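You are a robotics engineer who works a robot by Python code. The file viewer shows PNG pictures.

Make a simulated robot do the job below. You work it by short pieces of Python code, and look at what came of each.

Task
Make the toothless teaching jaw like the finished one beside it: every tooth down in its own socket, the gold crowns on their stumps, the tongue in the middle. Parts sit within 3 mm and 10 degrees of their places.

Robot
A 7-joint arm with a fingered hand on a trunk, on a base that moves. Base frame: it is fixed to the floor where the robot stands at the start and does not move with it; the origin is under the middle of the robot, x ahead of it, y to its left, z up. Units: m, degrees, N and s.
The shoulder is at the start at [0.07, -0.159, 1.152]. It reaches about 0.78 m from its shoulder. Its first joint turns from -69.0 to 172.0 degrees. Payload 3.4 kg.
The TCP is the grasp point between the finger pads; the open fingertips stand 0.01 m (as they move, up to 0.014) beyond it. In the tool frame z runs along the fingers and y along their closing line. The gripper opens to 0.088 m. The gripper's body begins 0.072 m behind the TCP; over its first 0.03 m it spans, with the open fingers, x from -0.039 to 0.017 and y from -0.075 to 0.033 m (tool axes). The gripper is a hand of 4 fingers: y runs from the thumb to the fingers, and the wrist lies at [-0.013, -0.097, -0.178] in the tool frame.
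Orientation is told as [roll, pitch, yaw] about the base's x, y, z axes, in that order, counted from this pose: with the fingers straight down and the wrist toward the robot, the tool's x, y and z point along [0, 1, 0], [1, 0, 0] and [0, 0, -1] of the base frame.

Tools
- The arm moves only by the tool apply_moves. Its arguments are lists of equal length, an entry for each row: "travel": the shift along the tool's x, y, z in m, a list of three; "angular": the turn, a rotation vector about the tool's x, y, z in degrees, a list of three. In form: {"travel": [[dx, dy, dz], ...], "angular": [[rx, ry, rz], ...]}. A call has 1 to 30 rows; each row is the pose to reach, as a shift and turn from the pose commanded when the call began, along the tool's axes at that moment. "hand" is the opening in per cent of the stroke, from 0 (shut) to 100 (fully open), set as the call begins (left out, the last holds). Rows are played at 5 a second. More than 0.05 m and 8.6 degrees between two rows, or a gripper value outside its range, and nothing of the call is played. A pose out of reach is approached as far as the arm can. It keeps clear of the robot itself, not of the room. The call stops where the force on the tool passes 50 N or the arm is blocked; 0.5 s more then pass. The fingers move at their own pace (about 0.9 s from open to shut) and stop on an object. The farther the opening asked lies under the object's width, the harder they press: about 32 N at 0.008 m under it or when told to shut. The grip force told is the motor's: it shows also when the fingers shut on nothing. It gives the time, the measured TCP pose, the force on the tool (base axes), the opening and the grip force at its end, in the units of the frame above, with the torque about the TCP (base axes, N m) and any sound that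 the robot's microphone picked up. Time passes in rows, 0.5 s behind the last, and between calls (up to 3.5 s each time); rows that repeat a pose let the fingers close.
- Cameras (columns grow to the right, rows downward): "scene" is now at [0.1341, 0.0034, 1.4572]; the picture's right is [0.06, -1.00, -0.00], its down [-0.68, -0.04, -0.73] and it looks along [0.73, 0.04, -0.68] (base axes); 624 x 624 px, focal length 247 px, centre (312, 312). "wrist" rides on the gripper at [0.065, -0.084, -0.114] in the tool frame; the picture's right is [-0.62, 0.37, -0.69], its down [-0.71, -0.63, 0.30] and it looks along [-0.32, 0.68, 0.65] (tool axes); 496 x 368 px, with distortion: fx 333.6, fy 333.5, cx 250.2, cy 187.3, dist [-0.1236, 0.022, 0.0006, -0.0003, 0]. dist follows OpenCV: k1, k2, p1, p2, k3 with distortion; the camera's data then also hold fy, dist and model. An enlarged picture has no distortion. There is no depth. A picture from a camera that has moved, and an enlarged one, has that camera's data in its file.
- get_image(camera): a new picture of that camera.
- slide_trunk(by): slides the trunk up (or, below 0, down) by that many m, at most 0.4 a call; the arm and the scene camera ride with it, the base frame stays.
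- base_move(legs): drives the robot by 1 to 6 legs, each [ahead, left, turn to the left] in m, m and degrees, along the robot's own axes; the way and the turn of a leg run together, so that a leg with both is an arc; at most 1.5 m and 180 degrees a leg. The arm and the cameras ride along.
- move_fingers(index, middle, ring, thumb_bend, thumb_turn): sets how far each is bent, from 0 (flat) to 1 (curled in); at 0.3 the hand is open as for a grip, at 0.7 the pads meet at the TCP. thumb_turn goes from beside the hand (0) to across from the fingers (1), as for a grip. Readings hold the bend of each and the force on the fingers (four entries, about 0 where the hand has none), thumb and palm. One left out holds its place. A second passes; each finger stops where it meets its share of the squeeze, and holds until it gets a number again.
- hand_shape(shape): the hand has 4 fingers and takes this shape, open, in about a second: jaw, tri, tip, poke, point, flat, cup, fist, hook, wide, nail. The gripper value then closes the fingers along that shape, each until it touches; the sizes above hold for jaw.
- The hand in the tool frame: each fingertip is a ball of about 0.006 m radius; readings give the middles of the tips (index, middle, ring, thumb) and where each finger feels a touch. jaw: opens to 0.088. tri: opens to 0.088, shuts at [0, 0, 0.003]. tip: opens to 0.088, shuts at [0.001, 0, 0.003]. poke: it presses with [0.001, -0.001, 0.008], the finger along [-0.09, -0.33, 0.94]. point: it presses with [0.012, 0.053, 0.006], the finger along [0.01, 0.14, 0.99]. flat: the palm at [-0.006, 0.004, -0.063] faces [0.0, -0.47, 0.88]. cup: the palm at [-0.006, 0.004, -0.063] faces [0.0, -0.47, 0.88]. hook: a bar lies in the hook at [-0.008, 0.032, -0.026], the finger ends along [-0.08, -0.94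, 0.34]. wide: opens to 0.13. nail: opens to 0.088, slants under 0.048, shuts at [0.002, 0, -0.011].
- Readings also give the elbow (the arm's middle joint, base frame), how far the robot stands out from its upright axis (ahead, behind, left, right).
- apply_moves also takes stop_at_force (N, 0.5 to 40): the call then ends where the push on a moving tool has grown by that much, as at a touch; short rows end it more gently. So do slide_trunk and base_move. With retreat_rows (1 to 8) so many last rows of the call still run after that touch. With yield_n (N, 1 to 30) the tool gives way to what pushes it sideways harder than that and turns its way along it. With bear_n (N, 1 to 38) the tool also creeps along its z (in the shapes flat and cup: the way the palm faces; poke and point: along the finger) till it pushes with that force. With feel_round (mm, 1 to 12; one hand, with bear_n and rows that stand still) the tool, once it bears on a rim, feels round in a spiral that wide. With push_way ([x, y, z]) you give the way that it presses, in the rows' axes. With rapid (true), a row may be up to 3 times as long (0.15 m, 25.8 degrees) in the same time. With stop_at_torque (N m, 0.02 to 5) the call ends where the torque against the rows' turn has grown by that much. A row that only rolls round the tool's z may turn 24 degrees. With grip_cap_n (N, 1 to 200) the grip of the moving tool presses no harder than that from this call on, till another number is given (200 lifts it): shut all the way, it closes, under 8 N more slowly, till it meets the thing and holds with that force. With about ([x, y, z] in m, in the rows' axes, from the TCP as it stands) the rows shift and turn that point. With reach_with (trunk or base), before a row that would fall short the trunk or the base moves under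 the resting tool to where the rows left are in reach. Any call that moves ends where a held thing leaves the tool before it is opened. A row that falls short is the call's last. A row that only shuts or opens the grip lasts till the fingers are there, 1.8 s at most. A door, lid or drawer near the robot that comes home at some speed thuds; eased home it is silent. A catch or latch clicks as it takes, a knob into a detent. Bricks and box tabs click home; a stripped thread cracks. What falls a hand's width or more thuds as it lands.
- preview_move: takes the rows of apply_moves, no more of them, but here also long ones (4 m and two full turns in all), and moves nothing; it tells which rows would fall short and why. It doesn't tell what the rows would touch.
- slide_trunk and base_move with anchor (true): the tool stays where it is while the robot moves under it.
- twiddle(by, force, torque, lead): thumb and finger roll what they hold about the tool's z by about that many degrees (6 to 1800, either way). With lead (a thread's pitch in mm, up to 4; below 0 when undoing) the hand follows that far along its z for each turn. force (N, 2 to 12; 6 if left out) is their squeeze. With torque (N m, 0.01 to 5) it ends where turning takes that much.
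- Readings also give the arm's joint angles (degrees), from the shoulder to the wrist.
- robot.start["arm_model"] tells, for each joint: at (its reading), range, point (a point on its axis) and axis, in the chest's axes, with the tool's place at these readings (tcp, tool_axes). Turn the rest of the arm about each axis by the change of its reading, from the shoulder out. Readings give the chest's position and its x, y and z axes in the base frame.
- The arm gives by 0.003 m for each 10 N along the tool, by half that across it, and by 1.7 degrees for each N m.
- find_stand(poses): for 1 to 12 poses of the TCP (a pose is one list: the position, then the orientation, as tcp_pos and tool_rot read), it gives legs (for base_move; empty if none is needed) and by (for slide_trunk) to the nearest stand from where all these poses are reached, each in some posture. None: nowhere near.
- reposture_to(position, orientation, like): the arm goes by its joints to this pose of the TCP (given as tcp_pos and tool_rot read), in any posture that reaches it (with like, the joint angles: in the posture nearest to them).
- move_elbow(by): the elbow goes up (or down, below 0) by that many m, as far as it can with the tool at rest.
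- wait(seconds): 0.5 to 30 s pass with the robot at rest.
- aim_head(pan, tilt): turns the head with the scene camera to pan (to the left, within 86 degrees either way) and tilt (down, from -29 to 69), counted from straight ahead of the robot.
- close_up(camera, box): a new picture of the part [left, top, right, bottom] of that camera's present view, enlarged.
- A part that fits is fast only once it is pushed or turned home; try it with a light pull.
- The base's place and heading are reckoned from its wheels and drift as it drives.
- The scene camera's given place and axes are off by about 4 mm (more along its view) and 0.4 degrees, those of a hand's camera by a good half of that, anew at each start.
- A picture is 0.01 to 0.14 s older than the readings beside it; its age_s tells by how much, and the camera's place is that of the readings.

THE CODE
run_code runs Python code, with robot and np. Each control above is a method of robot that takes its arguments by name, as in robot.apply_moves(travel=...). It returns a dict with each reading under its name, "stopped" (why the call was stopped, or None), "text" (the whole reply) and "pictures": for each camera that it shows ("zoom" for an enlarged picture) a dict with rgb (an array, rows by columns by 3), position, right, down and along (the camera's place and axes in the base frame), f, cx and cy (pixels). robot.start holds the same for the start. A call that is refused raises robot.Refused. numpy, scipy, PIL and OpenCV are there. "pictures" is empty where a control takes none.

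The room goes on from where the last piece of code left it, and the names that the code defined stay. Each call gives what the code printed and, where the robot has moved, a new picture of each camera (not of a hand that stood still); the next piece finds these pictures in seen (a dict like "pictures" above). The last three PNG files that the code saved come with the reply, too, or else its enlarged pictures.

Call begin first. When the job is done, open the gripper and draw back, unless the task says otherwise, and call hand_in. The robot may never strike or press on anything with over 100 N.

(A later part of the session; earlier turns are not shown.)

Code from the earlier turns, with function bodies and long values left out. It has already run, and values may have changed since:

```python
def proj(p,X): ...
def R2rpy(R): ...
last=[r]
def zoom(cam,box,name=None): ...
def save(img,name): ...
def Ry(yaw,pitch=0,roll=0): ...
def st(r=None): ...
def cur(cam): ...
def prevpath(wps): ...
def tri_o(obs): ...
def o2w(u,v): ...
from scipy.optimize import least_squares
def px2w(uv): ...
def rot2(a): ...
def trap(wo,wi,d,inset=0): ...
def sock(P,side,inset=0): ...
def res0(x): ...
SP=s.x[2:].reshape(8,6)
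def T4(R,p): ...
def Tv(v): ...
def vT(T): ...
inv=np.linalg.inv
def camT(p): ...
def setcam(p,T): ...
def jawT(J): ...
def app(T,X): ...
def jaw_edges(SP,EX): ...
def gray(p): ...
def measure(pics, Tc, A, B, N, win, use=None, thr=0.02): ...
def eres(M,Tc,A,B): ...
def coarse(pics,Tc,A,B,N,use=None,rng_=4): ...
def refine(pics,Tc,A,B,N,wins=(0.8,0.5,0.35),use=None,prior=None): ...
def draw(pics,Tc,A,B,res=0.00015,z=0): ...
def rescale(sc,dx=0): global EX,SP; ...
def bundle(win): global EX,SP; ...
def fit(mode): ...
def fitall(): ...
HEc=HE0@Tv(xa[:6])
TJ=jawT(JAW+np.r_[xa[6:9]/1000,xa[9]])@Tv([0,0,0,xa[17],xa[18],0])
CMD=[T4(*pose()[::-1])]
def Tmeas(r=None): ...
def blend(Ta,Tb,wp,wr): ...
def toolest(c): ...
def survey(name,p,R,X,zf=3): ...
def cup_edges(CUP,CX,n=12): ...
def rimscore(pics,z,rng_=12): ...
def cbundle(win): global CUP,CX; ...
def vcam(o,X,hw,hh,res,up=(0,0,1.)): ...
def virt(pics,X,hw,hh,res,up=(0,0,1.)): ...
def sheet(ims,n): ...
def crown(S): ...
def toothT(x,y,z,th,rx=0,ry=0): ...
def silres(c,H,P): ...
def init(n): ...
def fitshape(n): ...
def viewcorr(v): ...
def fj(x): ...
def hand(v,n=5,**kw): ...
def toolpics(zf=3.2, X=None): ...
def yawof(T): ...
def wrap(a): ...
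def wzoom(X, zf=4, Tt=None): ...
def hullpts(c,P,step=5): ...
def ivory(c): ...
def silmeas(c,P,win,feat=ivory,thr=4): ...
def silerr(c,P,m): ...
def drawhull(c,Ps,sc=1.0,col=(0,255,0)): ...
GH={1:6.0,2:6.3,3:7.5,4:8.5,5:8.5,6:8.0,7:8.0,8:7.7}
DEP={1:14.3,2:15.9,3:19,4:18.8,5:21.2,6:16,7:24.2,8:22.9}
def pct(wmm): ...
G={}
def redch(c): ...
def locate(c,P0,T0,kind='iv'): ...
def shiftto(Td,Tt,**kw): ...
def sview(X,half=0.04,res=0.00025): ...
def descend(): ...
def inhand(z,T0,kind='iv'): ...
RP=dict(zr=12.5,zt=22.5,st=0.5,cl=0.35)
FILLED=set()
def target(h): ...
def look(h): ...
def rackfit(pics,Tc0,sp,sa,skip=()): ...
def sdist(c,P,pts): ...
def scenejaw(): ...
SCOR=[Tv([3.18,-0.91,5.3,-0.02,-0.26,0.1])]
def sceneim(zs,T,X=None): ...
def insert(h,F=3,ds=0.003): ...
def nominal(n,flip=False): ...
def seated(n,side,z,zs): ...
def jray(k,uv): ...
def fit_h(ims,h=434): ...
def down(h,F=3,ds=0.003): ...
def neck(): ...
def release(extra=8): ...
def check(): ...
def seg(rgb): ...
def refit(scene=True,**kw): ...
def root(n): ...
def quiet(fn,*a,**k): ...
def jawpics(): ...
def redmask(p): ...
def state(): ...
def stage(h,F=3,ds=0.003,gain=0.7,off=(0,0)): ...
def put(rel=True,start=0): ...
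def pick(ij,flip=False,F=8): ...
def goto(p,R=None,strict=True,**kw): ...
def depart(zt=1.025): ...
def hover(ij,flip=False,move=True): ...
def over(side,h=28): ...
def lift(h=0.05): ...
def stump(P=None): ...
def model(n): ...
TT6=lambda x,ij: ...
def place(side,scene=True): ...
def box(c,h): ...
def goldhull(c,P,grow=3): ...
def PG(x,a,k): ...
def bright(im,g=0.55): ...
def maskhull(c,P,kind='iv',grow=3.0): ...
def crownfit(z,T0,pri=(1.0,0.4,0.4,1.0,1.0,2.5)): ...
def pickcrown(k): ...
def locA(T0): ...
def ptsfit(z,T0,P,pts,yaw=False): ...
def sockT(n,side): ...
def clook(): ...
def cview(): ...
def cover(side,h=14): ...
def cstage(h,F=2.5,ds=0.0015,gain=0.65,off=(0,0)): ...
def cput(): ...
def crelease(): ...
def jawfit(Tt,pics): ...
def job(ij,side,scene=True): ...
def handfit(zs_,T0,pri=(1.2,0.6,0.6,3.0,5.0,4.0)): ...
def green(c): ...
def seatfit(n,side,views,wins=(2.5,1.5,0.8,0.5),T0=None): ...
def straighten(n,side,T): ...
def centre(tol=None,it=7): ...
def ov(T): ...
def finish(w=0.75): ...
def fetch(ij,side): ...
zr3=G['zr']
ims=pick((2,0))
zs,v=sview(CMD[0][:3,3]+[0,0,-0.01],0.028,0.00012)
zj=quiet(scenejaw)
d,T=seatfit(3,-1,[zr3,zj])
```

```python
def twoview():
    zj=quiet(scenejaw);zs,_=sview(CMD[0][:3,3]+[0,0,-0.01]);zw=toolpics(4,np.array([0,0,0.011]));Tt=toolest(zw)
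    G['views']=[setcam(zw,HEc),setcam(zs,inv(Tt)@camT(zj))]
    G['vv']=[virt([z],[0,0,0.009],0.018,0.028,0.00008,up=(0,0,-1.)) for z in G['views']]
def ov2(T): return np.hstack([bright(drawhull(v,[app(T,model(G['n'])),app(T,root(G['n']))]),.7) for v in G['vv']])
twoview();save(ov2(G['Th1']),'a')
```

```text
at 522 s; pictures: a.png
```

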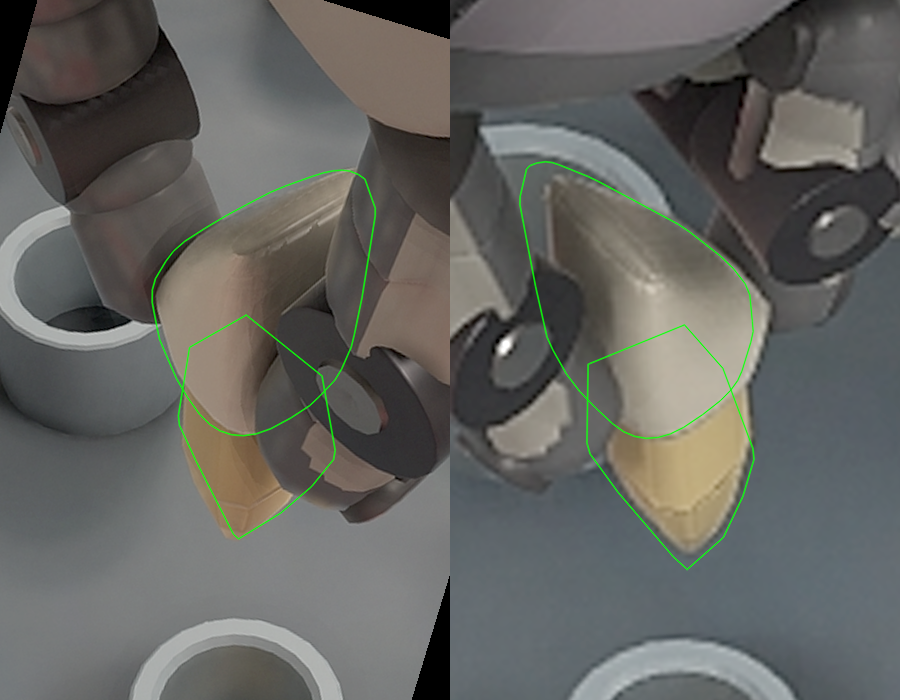

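```python
RS=np.array([0.12,0.72,0.36,-22.5])
def root1(n,RS):
    t=trap(*SP[n-1,3:],1+RP['cl']);nx=np.roll(t,-1,0);pv=np.roll(t,1,0);o=np.vstack([t+(nx-t)*RS[0],t+(pv-t)*RS[0]]);o2=np.vstack([t+(nx-t)*.25,t+(pv-t)*.25])
    return np.vstack([np.c_[t*.8,np.zeros(4)],np.c_[o,-11*np.ones(8)],np.c_[o2*RS[1],-17.5*np.ones(8)],np.c_[o2*RS[2],RS[3]*np.ones(8)]])/1000
def manual(cw,rw,cs,rs,T0=None,free=False):
    global RS
    n=G['n'];T0=G['T0'];piv=T4(np.eye(3),[0,0,GH[n]/1000]);TT=lambda v:T0@piv@Tv(v[:6])@inv(piv);vw,vs=G['vv']
    def f(x):
        T=TT(x);Pc=app(T,model(n));Pr=app(T,root1(n,RS+x[8:12]));o=x[6]*vs['right']/1000+x[7]*vs['down']/1000;e=[]
        for v,P,p,w in((vw,Pc,cw,1),(vw,Pr,rw,1),(vs,Pc+o,cs,.8),(vs,Pr+o,rs,.8)):
            if len(p): e.append((sdist(v,P,p)+0.1)*w/0.3)
        return np.r_[np.concatenate(e),x[:6]/[1.5,.7,.8,5,6,5],x[6:8]/0.5,x[8:12]/(np.array([.15,.15,.15,1]) if free else 1e-3)]
    s=least_squares(f,np.zeros(12),x_scale=np.r_[np.ones(8),.1,.1,.1,1]);RS=RS+s.x[8:12];print('manual',s.x[:8].round(2),RS.round(2),np.sqrt(np.mean(s.fun**2)).round(2));return TT(s.x)
_root=root
def root(n): return root1(n,RS) if n<=2 else _root(n)
G['Th1']=manual([(160,300),(163,285),(180,255),(215,228),(300,183),(335,170),(355,173),(170,345),(185,385),(215,420),(245,434)],[(183,415),(187,460),(200,495),(215,520),(232,540),(262,522),(290,500)],
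 [(96,188),(108,178),(150,195),(220,232),(280,262),(305,288),(320,315),(315,345),(298,385),(250,425),(200,438),(172,428),(97,240)],[(158,455),(175,485),(205,520),(238,552),(262,535),(285,495),(300,445)],free=True)
save(ov2(G['Th1']),'a')
```

```text
manual [ 1.2   0.93 -0.8  -0.02  5.59 -1.43  0.66 -0.08] [  0.13   0.79   0.42 -22.97] 0.63
at 522 s; pictures: a.png
```

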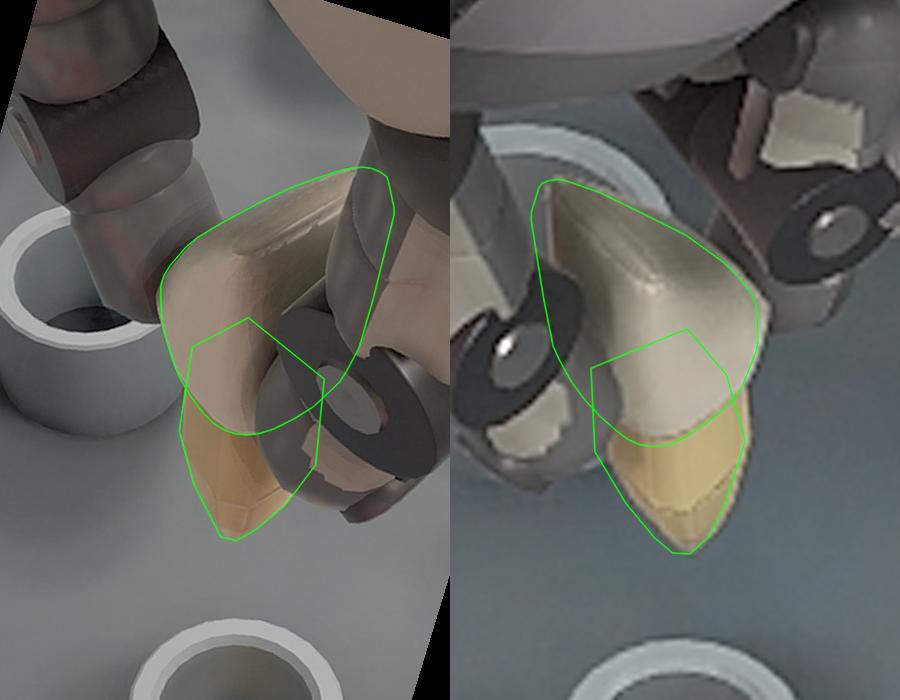

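```python
def moved(z0):
    # image shift of the held tooth (mm) since picture z0, from crown and root patches
    z=setcam(toolpics(4,np.array([0,0,0.011])),HEc);a,b=[virt([q],[0,0,0.009],0.018,0.028,0.0001,up=(0,0,-1.)) for q in(z0,z)]
    im=np.hstack([bright(drawhull(v,[app(G['Th1'],model(G['n'])),app(G['Th1'],root(G['n']))]),.7) for v in(b,)]);return im
G['Th']=G['Th1'];quiet(over,1);state();im=moved(G['views'][0]);save(im,'a')
```

```text
neck 28.0 key xy [0.4 0.3] F(sock) [ 0.1 -0.1  0.1] w 0.0087 q 18
at 526 s; pictures: scene, wrist, a.png
```

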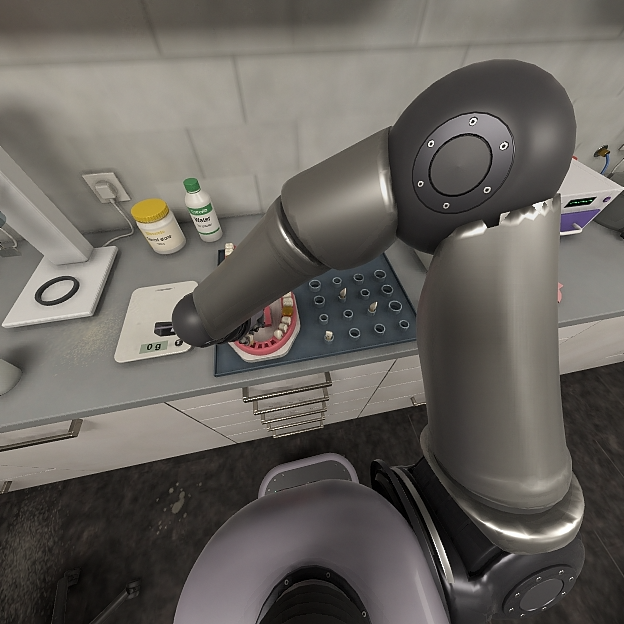

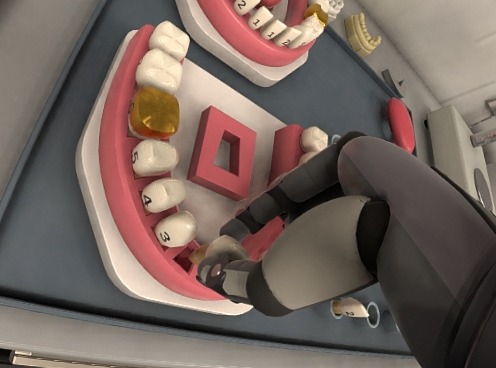

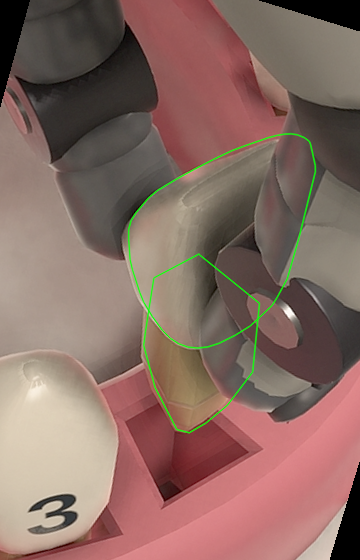

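```python
_scenejaw=scenejaw
def scenejaw():
    try: return _scenejaw()
    except Exception as e:
        c=cur('scene');u,v=proj(c,TJ[:3,3]+[-0.01,0,0.01])[0];z=zoom('scene',[u-52,v-52,u+52,v+52]);return setcam(z,camT(z)@SCOR[0])
def finish2():
    G['Th']=G['Th1'];ims=put()
    if G['n']*G['side'] in FILLED: print('seat (wrist only)',seatfit(G['n'],G['side'],[G['zr']])[0].round(1))
    save(fit_h([bright(i,.8) for i in ims],400),'a')
finish2()
```

```text
neck 28.0 key xy [0.4 0.3] F(sock) [ 0.1 -0.1  0.1] w 0.0087 q 17 
neck 24.4 key xy [0.6 0.6] F(sock) [ 0.1  0.1 -0.3] w 0.0087 q 21 
neck 16.1 key xy [0.8 0.7] F(sock) [-0.1 -0.3 -0.1] w 0.0087 q 15 
neck 6.6 key xy [0.1 0.1] F(sock) [ 0.1 -0.2  0.1] w 0.0087 q 16 
neck 3.1 key xy [-0.2  0.2] F(sock) [ 0.4 -0.6  1.9] w 0.0078 q 15 STOP
not down
at 532 s; pictures: scene, wrist, a.png
```

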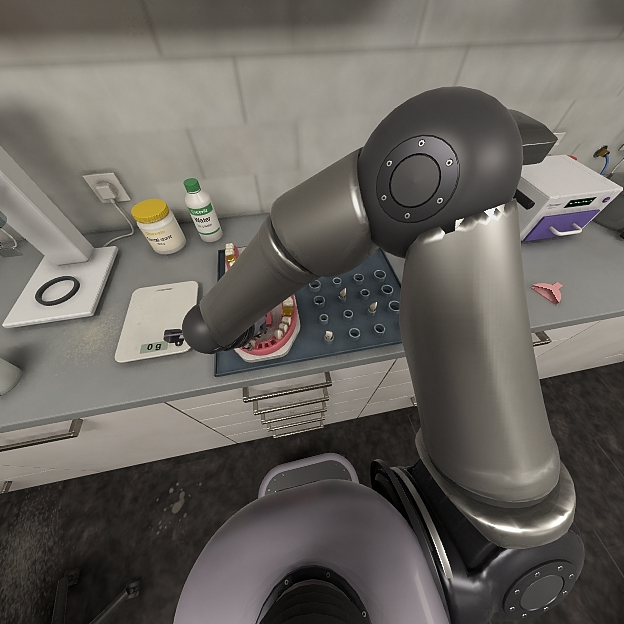

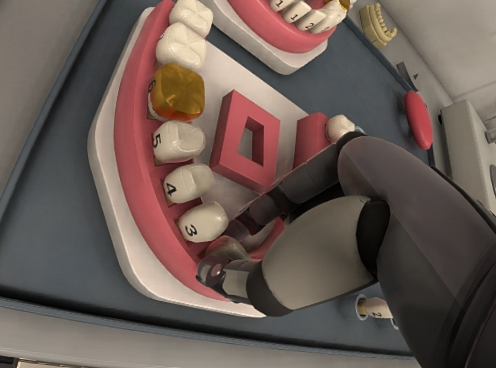

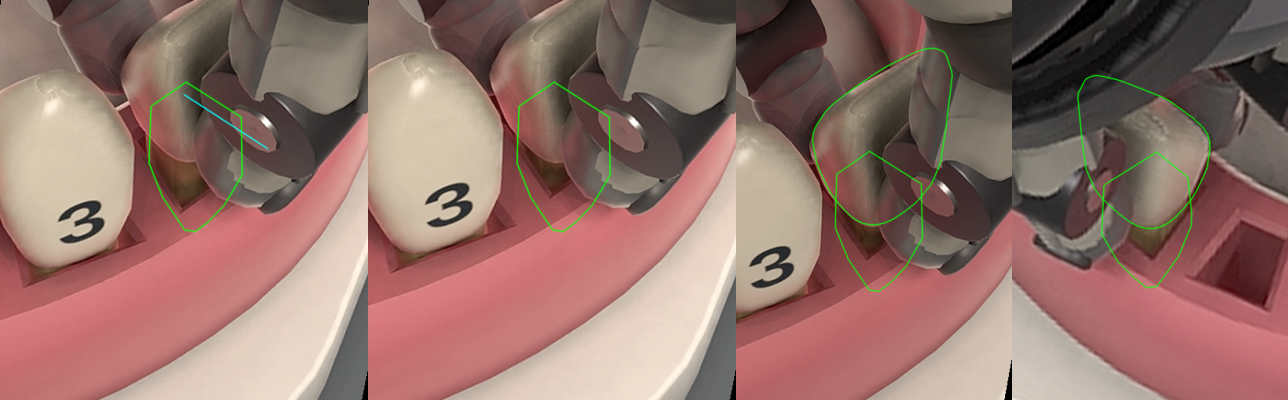

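```python
print(last[0].get('touch'),last[0]['finger forces'])
ims=quiet(release,7);zr=G['zr']
goto([0.43,-0.06,1.04],Ry(20),via=depart());zj=quiet(scenejaw);d,T=seatfit(2,1,[zr,zj]);print('L2',d.round(1))
save(np.hstack([drawhull(virt([c],T[:3,3]+[0,0,.008],0.022,0.024,0.0001),[app(T,model(2))]) for c in(zr,zj)]),'a')
```

```text
[[0.0013, 0.0072, 0.0052], None, None, [-0.0002, -0.0094, 0.0019]] [10.3, 0.1, 0.0, 0.0, 8.4, 0.0]
L2 [ 0.3 -0.1 -0.4  0.7  0.8  0.9]
at 538 s; pictures: scene, wrist, a.png
```

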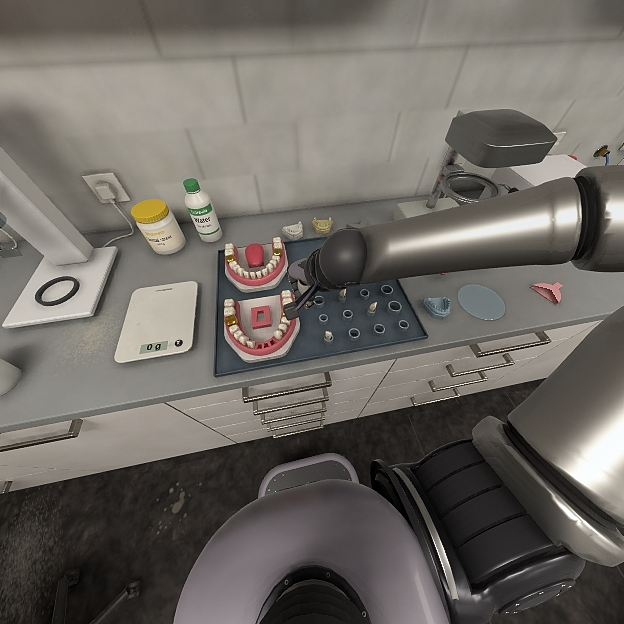

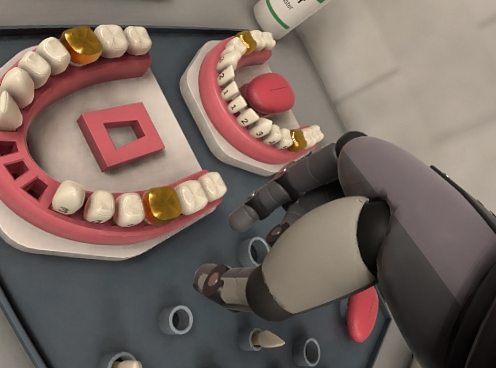

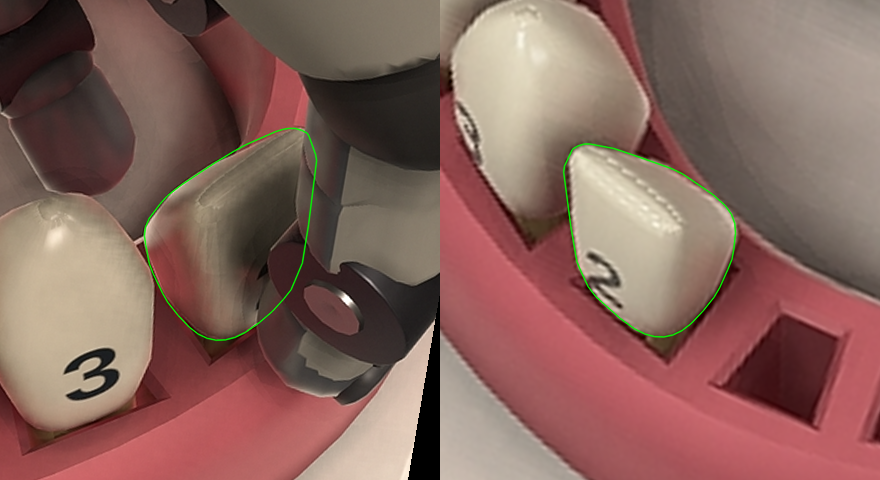

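```python
d,T=seatfit(3,-1,[zr3,zj]);print(d.round(1))
ims=straighten(3,-1,T);zr3=G['zr']
ims=pick((3,0));G['Th1']=G['Th'].copy()
goto([0.42,-0.13,1.0],Ry(-70),hold=2);twoview();zj=quiet(scenejaw);d,T=seatfit(3,-1,[zr3,zj]);print('R3',d.round(1))
G['Th1']=handfit(G['views'],G['T0'],(1.2,.6,.6,2,5,4))[0];save(ov2(G['Th1']),'a')
```

```text
[-0.  -0.4  0.3  3.  -0.4 -0.3]
at grasp [ 0.4  1.2 -1.5 -0.1  0.   0.4] None
0.0138 6.1 [0.16, 0.21, 0.24]
neck 1.8 key xy [-0.2  0.5] F(sock) [-2.5 -0.2  0.2] w 0.0134 q 39 
neck 0.7 key xy [-0.6 -0.7] F(sock) [-1.6 -0.2  2.9] w 0.0134 q 41 STOP
t 554.5 p [ 0.3966 -0.1138  0.9845] rpy [  0.3  -0.1 -34.6] F [-0.3 -0.5  0. ] w 0.0301 gf 0.1 q [152.2, 25.4, 33.9, 139.5, -97.4, -62.1, 131.3] stop None
tooth (3, 0) 2 shift [0.22 1.81] dyaw -1.7 res 0.115
centre [(-0.4, 0.2), (-0.5, -1.1), (0.7, -1.3), (0.6, -1.3), (0.6, -1.3), (0.6, -1.3), (-0.2, -0.6)] res 0.2
w 0.012 8.3 [0.0008, 0.0094, 0.0021] [0.0001, -0.0135, 0.0027] [[0.0004, 0.0065, 0.0024], None, None, [-0.0002, -0.0094, 0.0018]] [0.38, -0.12, 0.08]
t 565.4 p [ 0.3965 -0.1106  0.9873] rpy [ -0.1  -0.2 -35. ] F [-1.  -0.1  0. ] w 0.0119 gf 7.7 q [152.3, 24.3, 34.9, 139.0, -95.8, -62.6, 131.3] stop None
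in-hand delta [ 1.23  0.26 -0.24  1.99  6.9  -2.56] res 0.26 [18, 35] OK
R3 [ 0.3 -0.2 -0.3  0.3  0.2  0.6]
in-hand delta [ 1.2   0.38 -0.27  1.45  6.82 -2.92] res 0.38 [18, 34, 22] OK
at 567 s; pictures: scene, wrist, a.png
```

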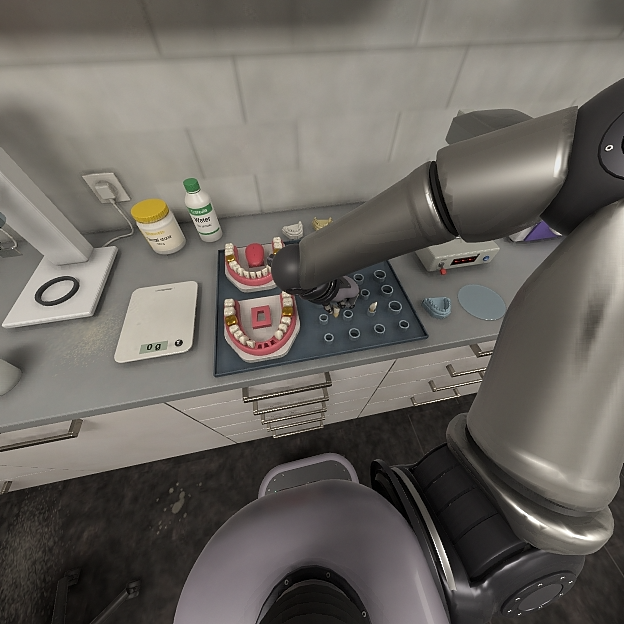

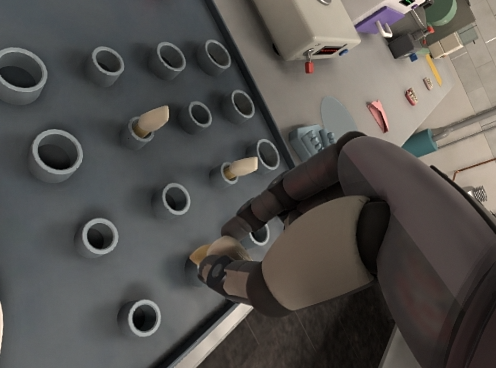

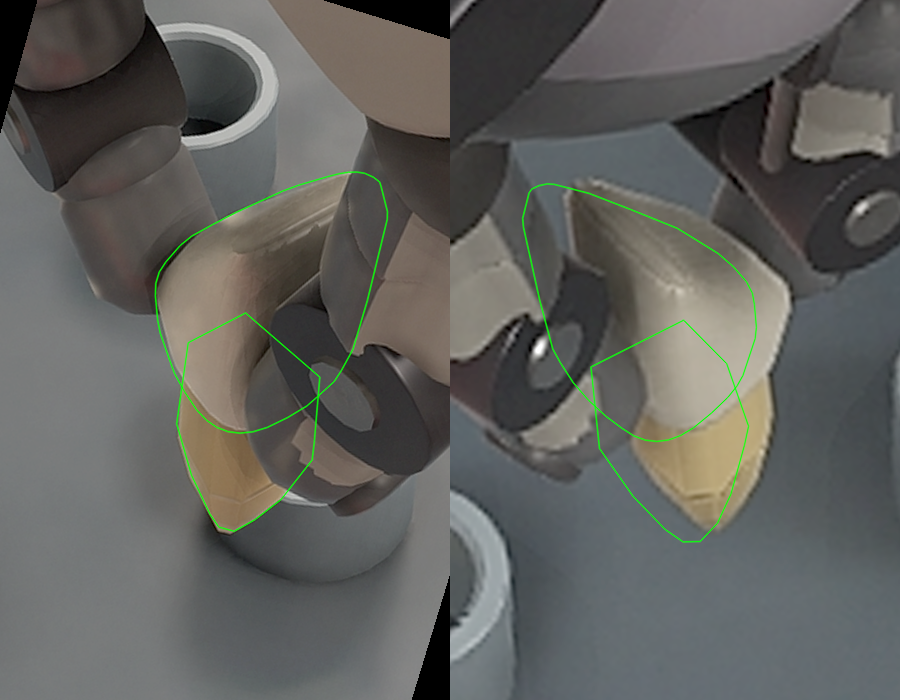

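```python
def manual(cw,rw,cs,rs,so=2.0):
    n=G['n'];T0=G['T0'];piv=T4(np.eye(3),[0,0,GH[n]/1000]);TT=lambda v:T0@piv@Tv(v[:6])@inv(piv);vw,vs=G['vv']
    def f(x):
        T=TT(x);Pc=app(T,model(n));Pr=app(T,root(n));o=x[6]*vs['right']/1000+x[7]*vs['down']/1000;e=[]
        for v,P,p,w in((vw,Pc,cw,1),(vw,Pr,rw,1),(vs,Pc+o,cs,.8),(vs,Pr+o,rs,.8)):
            if len(p): e.append((sdist(v,P,p)+0.1)*w/0.3)
        return np.r_[np.concatenate(e),x[:6]/[1.5,.6,.7,5,6,5],x[6:8]/so]
    s=least_squares(f,np.zeros(8));print('manual',s.x.round(2),np.sqrt(np.mean(s.fun**2)).round(2));x=s.x
    vs2=dict(vs);vs2['position']=vs['position']-(x[6]*vs['right']+x[7]*vs['down'])/1000;T=TT(x)
    return T,np.hstack([bright(drawhull(v,[app(T,model(n)),app(T,root(n))]),.7) for v in(vw,vs2)])
G['Th1'],im=manual([(158,300),(162,280),(182,252),(215,225),(290,190),(330,175),(350,175),(168,340),(185,380),(210,412),(240,430)],[(180,415),(185,460),(200,497),(218,525),(230,532),(260,518),(285,498)],
 [(117,195),(128,180),(165,190),(230,215),(295,248),(325,275),(341,300),(337,335),(320,375),(275,412),(230,430),(200,422),(122,250)],[(186,448),(205,475),(235,505),(268,530),(292,505),(315,460),(323,420)])
G['Th']=G['Th1'];quiet(over,-1);state();save(fit_h([im,moved(G['views'][0])],560),'a')
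```

```text
manual [ 1.48  0.68 -0.13  0.01  6.63 -2.57  2.67 -0.73] 0.63
neck 27.9 key xy [0.5 0.8] F(sock) [-0.3  0.4 -0. ] w 0.012 q 42
at 572 s; pictures: scene, wrist, a.png
```

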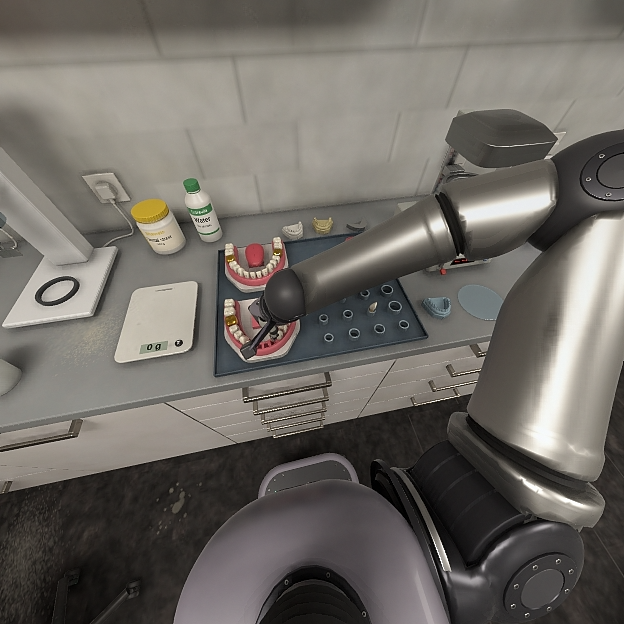

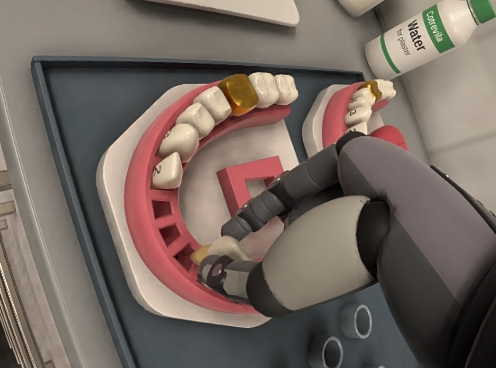

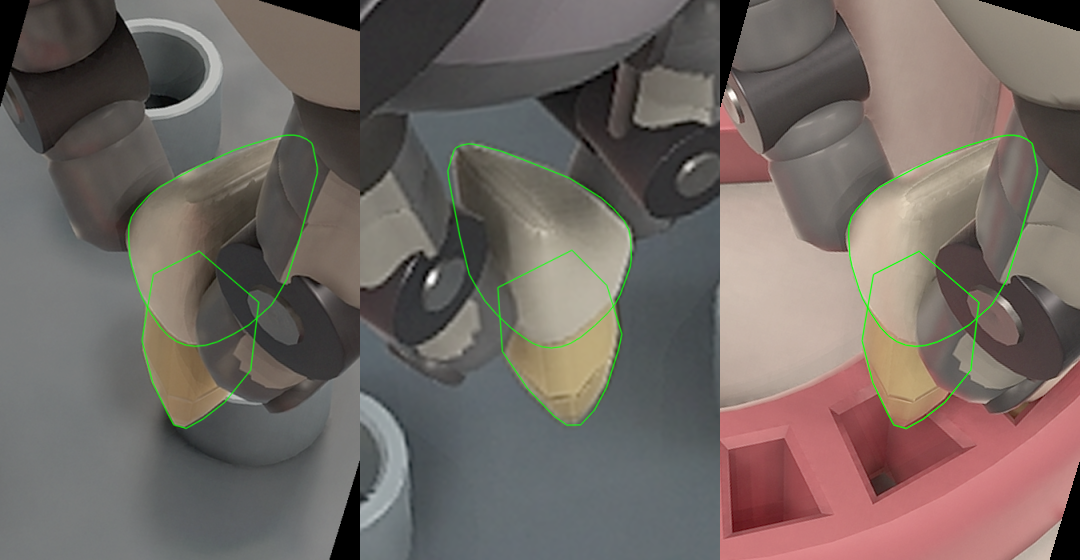

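```python
def put(rel=True,start=0):
    ims=[];quiet(look,28);h,ring,F=state()
    if start==0:
        im,(h,ring,F)=stage(25,gain=1)
        if np.abs(ring[:2]).max()>0.9: im,(h,ring,F)=stage(24.5)
    for hh in(16,7,1.0)[start:]:
        off=np.where(np.abs(F[:2])>0.6,F[:2]*0.25,0).clip(-1,1) if hh<16 else (0,0)
        im,(h,ring,F)=stage(hh,F=2.5,ds=0.003 if hh>2 else 0.0015,gain=0.6 if hh>2 else 0.3,off=off);ims.append(im)
        if h>max(hh+1.8,4.3): print('not down');return ims[-2:]+quiet(check)
    return [ims[0],ims[-1]]+(quiet(release,7) if rel else [])
def after():
    n,side=G['n'],G['side'];zr=G['zr']
    goto([0.43,-0.06,1.04],Ry(20),via=depart());zj=quiet(scenejaw);d,T=seatfit(n,side,[zr,zj]);print('seat',d.round(1));G['Tseat']=T
    return [drawhull(virt([c],T[:3,3]+[0,0,.008],0.022,0.024,0.0001),[app(T,model(n))]) for c in(zr,zj)]
G['Th']=G['Th1'];ims=put();save(fit_h(ims,400),'a');assert -2 in FILLED
save(fit_h(ims[:2]+after(),400),'a')
```

```text
neck 27.9 key xy [0.5 0.8] F(sock) [-0.3  0.4 -0. ] w 0.012 q 42 
neck 24.6 key xy [-0.6 -0.3] F(sock) [0.1 0.5 0.1] w 0.012 q 37 
neck 16.9 key xy [ 0.8 -0.1] F(sock) [-0.2  0.2 -0.1] w 0.012 q 39 
neck 6.4 key xy [ 0.9 -0.3] F(sock) [ 0.6 -0.7  0.7] w 0.0092 q 33 
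neck 2.4 key xy [ 0.2 -0.3] F(sock) [ 1.9 -0.1  2.5] w 0.0091 q 31 STOP
seat [-0.3 -0.1 -0.3  0.8 -1.5  0.3]
at 583 s; pictures: scene, wrist, a.png
```

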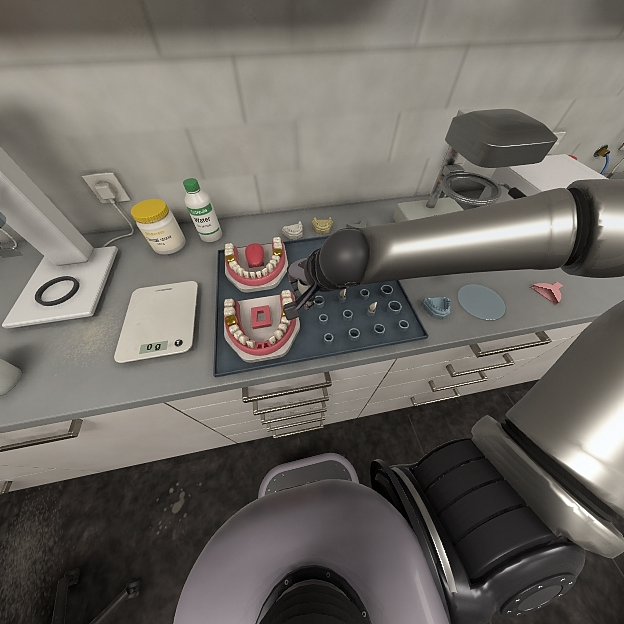

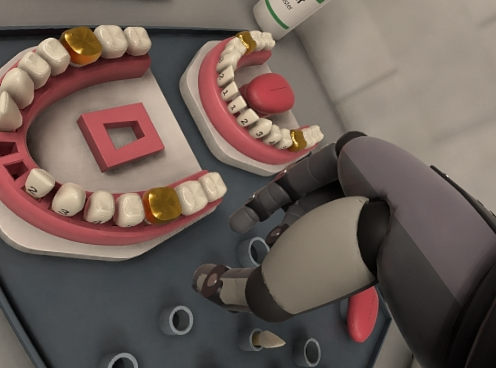

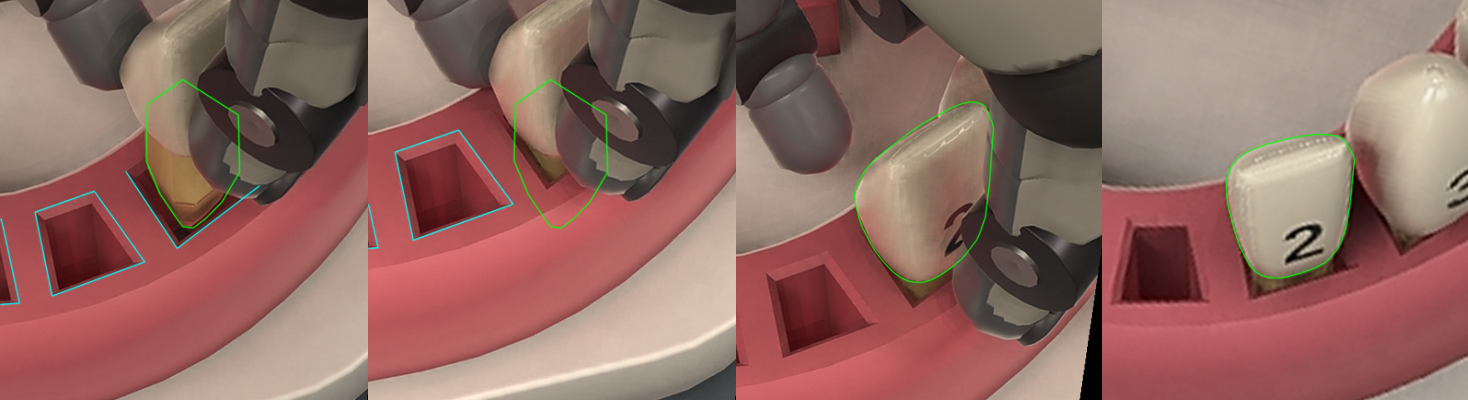

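```python
ims=pick((2,2));G['Th1']=G['Th'].copy()
goto([0.43,-0.13,1.0],Ry(-70),hold=2);twoview()
G['Th1']=handfit(G['views'][:1],G['T0'],(1.2,.6,.6,1.5,5,4))[0];save(ov2(G['Th1']),'a')
```

```text
t 585.3 p [ 0.4485 -0.2397  0.9844] rpy [ 0.   0.  48.9] F [0.2 0.  0.1] w 0.0282 gf 0.0 q [149.2, 81.4, 30.2, 114.2, -68.2, -51.9, -26.3] stop None
tooth (2, 2) 1 shift [-0.4  -0.02] dyaw -0.1 res 0.045
centre [(1.0, -2.5), (-0.2, -1.8)] res 0.12
w 0.0123 7.8 [0.0002, 0.0115, 0.003] [-0.0003, -0.0088, 0.0015] [[-0.0004, 0.0087, 0.0041], None, None, [0.0001, -0.0047, 0.0017]] [0.01, 0.1, -0.04]
t 592.9 p [ 0.4519 -0.2362  0.9869] rpy [ 0.  -0.1 48.9] F [-0.  -0.5 -0.5] w 0.012 gf 7.0 q [149.5, 79.9, 29.5, 114.0, -67.3, -51.0, -26.1] stop None
in-hand delta [ -2.64  -0.32   0.52   0.5  -13.45   0.92] res 0.12 [20, 33] BAD
in-hand delta [ -2.49  -0.33   0.44   0.47 -14.17   1.58] res 0.12 [21, 33] BAD
at 596 s; pictures: scene, wrist, a.png
```

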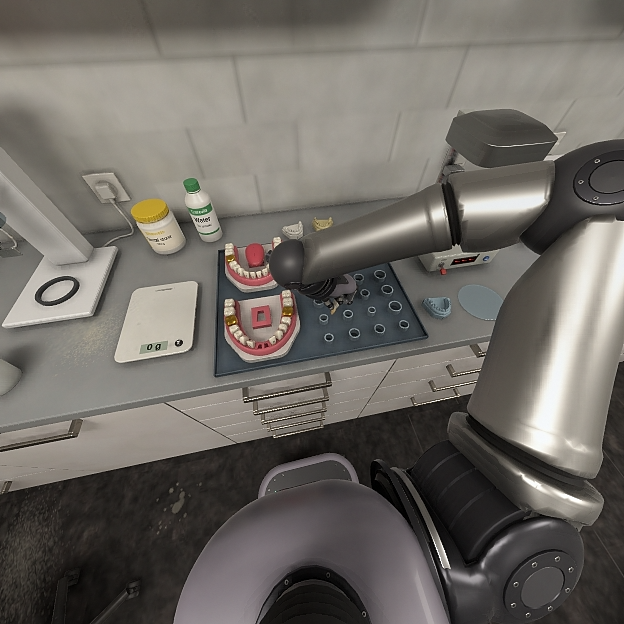

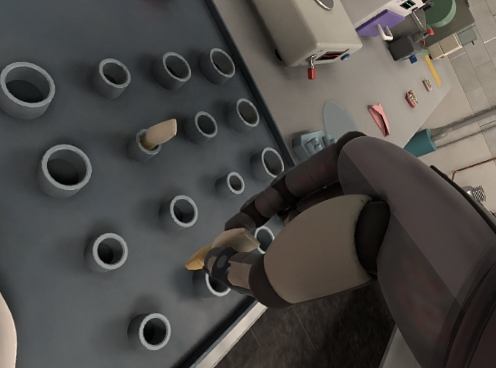

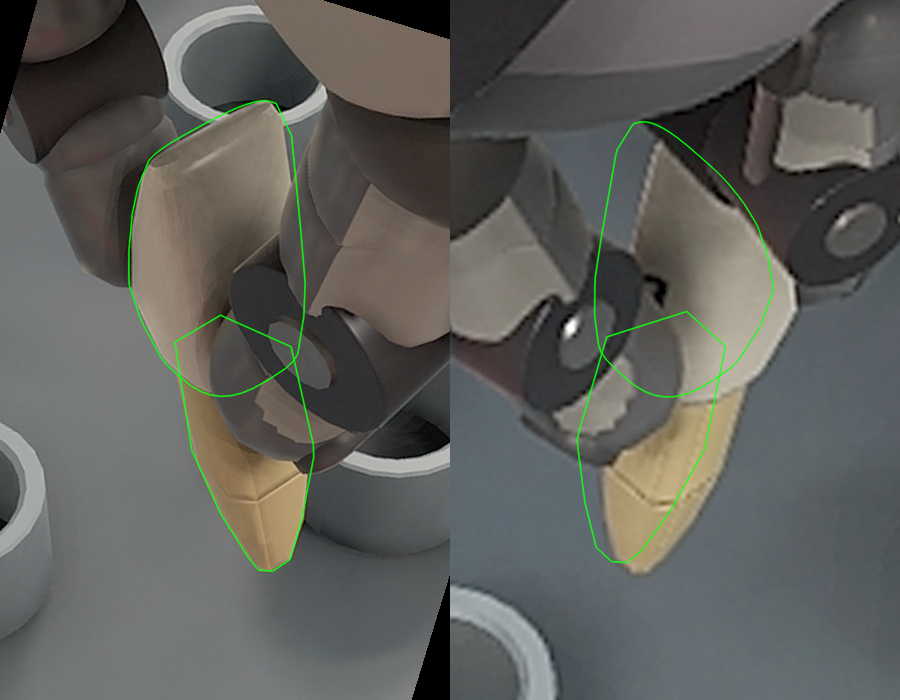

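```python
G['T0']=G['Th1'].copy()
G['Th1'],im=manual([(130,265),(135,200),(148,162),(175,143),(230,112),(268,100),(281,110),(290,170),(135,305),(155,350),(180,380)],[(182,400),(192,450),(215,505),(245,555),(262,571),(285,565),(300,530),(306,480)],
 [(207,143),(195,195),(185,245),(335,265),(347,290),(342,320),(318,370),(295,395)],[(155,470),(158,520),(170,565),(188,574),(205,562),(245,515),(275,465),(295,400)])
G['Th']=G['Th1'];G['side']=-1;print(R2rpy(target(0)[:3,:3]),target(0)[:3,3]);save(im,'a')
ft=np.array(last[0]['fingertips']);print('tips in tooth frame',app(inv(G['Th']),ft[[0,3]])*1000,last[0]['touch'])
quiet(over,-1);state();st();save(fit_h([im,moved(G['views'][0])],560),'a')
```

```text
manual [-0.15  0.02 -0.2  -0.6  -0.64  0.28  2.05  1.18] 0.54
[ -0.2386 -14.8308   6.6913] [0.3922 0.0291 0.9518]
tips in tooth frame [[-9.9229  0.3135  8.4109]
 [10.0909  0.1847  4.6665]] [[-0.0001, 0.0097, 0.0038], None, None, [0.0003, -0.0054, 0.0017]]
neck 28.4 key xy [ 1.  -0.2] F(sock) [-0.1 -0.3 -0.2] w 0.0124 q 35 
t 600.6 p [0.3914 0.0302 0.9806] rpy [ -0.1 -14.7   6.8] F [-0.3  1.5 -0.3] w 0.0124 gf 7.7 q [132.7, 17.7, 54.7, 141.5, -129.7, -70.9, 128.2] stop None
at 601 s; pictures: scene, wrist, a.png
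```

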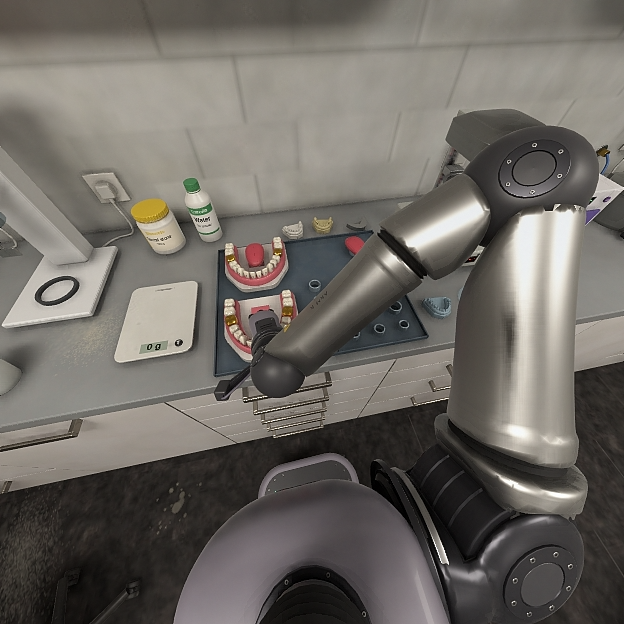

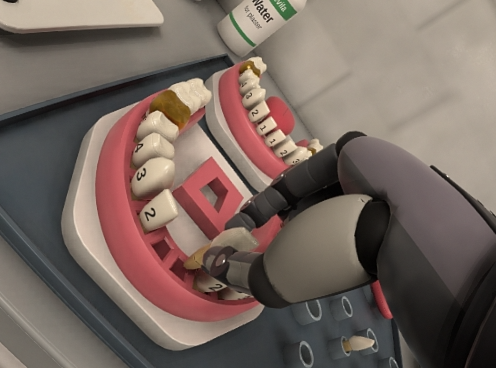

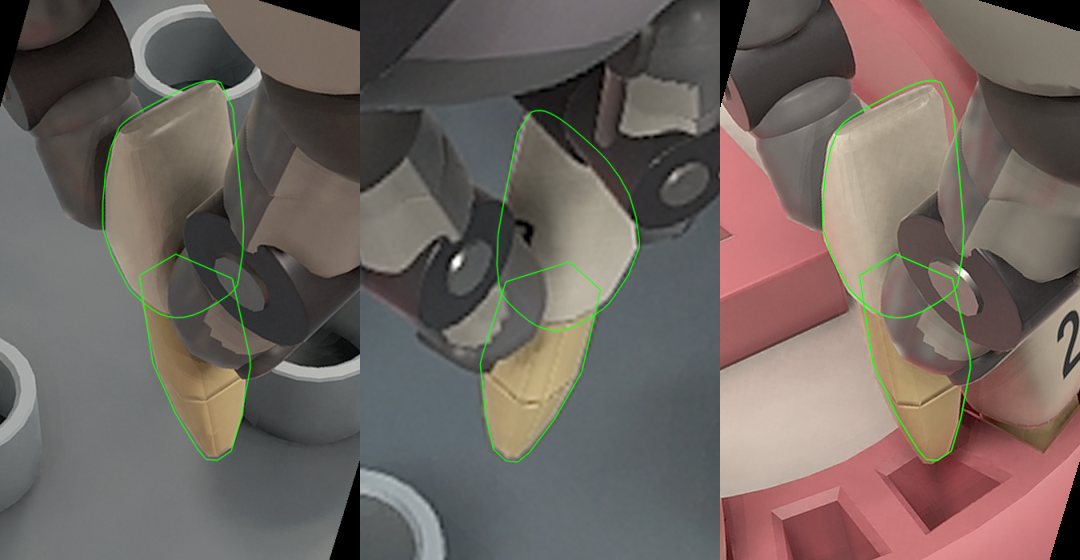

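```python
G['Th1']=G['Th1']@Tv([-0.35,-0.15,0,0,0,0]);G['Th']=G['Th1'];ims=put();save(fit_h(ims,400),'a');assert -1 in FILLED
save(fit_h(ims[:2]+after(),400),'a')
```

```text
neck 28.4 key xy [ 0.7 -0.3] F(sock) [-0.1 -0.3 -0.2] w 0.0124 q 36 
neck 25.2 key xy [ 0.3 -0.1] F(sock) [0.1 0.2 0.2] w 0.0124 q 33 
neck 16.2 key xy [-0.6  1. ] F(sock) [ 0.3 -0.1 -0.5] w 0.0124 q 27 
neck 6.1 key xy [-0.  -0.6] F(sock) [ 0.7 -0.1  0.3] w 0.0124 q 25 
neck 4.4 key xy [ 1.1 -0.9] F(sock) [-0.1 -0.1  0.5] w 0.0125 q 27 STOP
not down
Traceback (most recent call last):
  File "code103", line 2, in <module>
    G['Th1']=G['Th1']@Tv([-0.35,-0.15,0,0,0,0]);G['Th']=G['Th1'];ims=put();save(fit_h(ims,400),'a');assert -1 in FILLED
                                                                                                           ^^^^^^^^^^^^
AssertionError
at 606 s; pictures: scene, wrist, a.png
```

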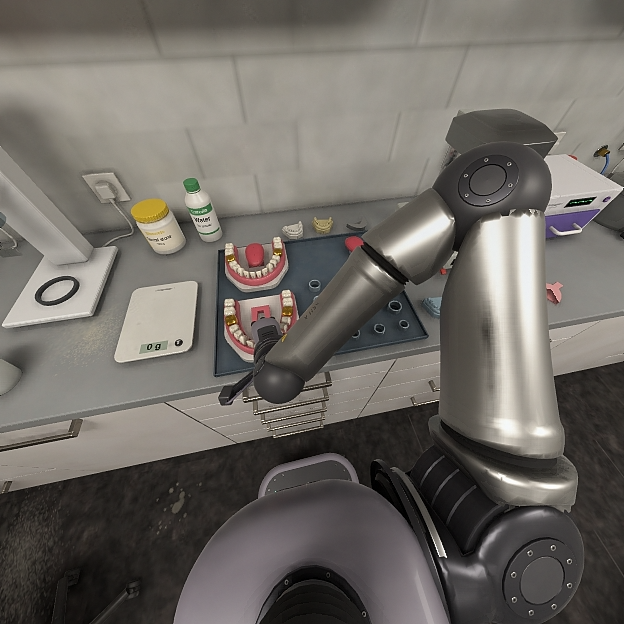

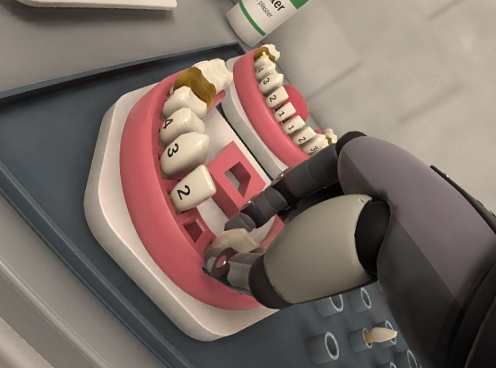

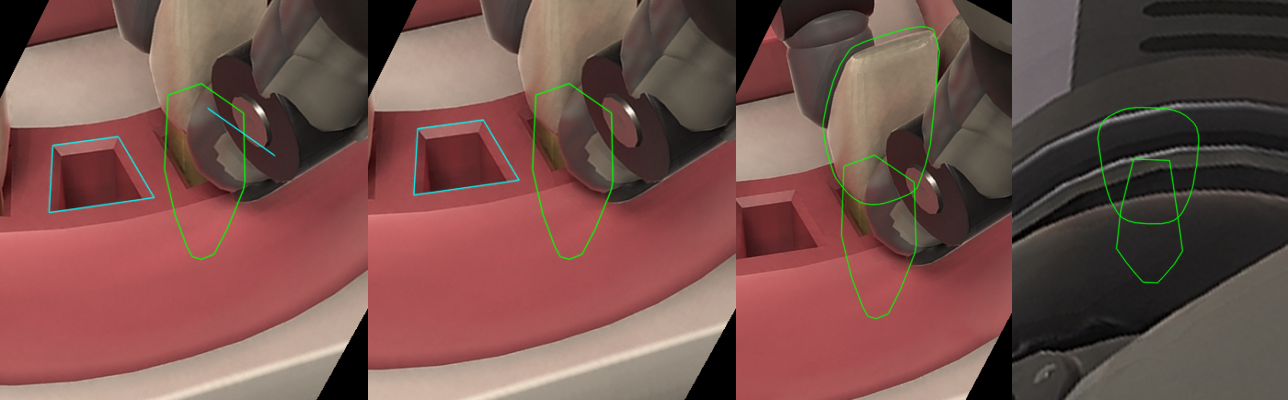

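```python
r=hand(pct(DEP[1]+7),n=5);st();FILLED.add(-1)
z=toolpics(3.5,np.array([0,0,0.008]));ps=jawpics();Tt,_=jawfit(toolest(z),ps);G['zr']=setcam(z,Tt@HEc)
C=CMD[0];goto(C[:3,3]+[0.002,0,0.045],C[:3,:3],ds=0.006,stop_at_force=3);st()
save(fit_h(after(),480),'a')
```

```text
t 608.1 p [0.393  0.0295 0.9559] rpy [ -0.1 -14.8   6.3] F [-0.2  0.5  0.5] w 0.0221 gf 0.1 q [128.7, 15.1, 52.0, 140.8, -134.5, -72.7, 132.2] stop None
jawfit n 27 inl 25 med 0.047 corr [-0.8  -1.62 -0.25] 
t 610.5 p [0.3948 0.0305 1.0018] rpy [  0.  -14.8   6.3] F [0.4 0.5 0.8] w 0.0222 gf 0.0 q [136.1, 19.6, 56.9, 141.1, -124.6, -69.5, 124.8] stop None
seat [ 0.1  0.1 -0.1 -0.4 -0.1  0.2]
at 612 s; pictures: scene, wrist, a.png
```

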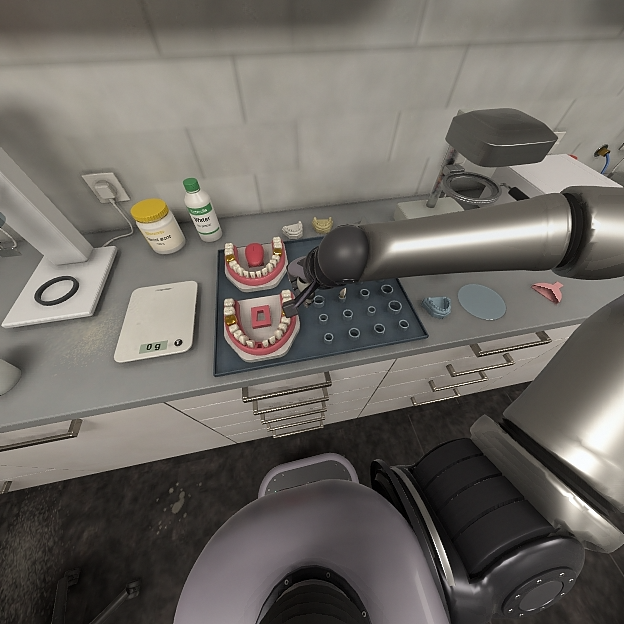

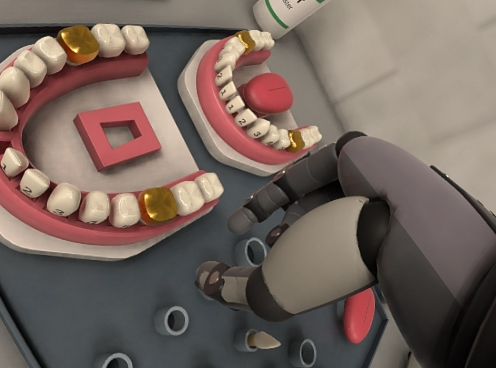

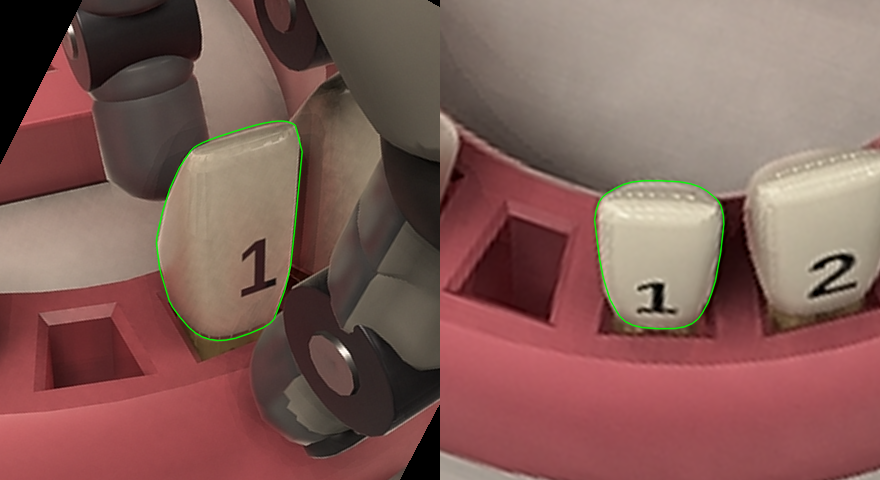

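```python
GH[1]=5.2
ims=pick((1,1));G['Th1']=G['Th'].copy()
goto([0.43,-0.13,1.0],Ry(-70),hold=2);twoview()
G['Th1']=handfit(G['views'][:1],G['T0'],(1.5,.6,.6,1.5,8,4))[0];save(ov2(G['Th1']),'a')
```

```text
t 614.7 p [ 0.5082 -0.1764  0.9845] rpy [-0.2  0.2 59.3] F [-0.8  0.   1.1] w 0.0296 gf 0.0 q [123.9, 61.8, 50.7, 100.7, -54.8, -47.3, -37.2] stop None
tooth (1, 1) 1 shift [ 0.45 -0.83] dyaw -0.2 res 0.038
centre [(2.0, -0.6), (1.0, -0.1), (-0.5, 0.7), (0.1, -1.2)] res 0.13
w 0.012 7.9 [0.0002, 0.0096, 0.003] [-0.0002, -0.0117, 0.0019] [[0.0016, 0.0062, 0.0024], None, None, [0.0, -0.008, 0.0014]] [-0.01, -0.06, 0.16]
t 623.6 p [ 0.5078 -0.1755  0.9862] rpy [-0.2  0.2 59.3] F [-0.8 -0.4 -0.1] w 0.0119 gf 8.6 q [123.2, 62.2, 51.8, 100.6, -55.4, -47.9, -37.0] stop None
in-hand delta [-0.49 -0.24 -0.22  0.82  5.46 -1.39] res 0.22 [19, 35] OK
in-hand delta [-0.57  0.02 -0.1   0.71  3.91 -1.88] res 0.17 [19, 35] OK
at 628 s; pictures: scene, wrist, a.png
```

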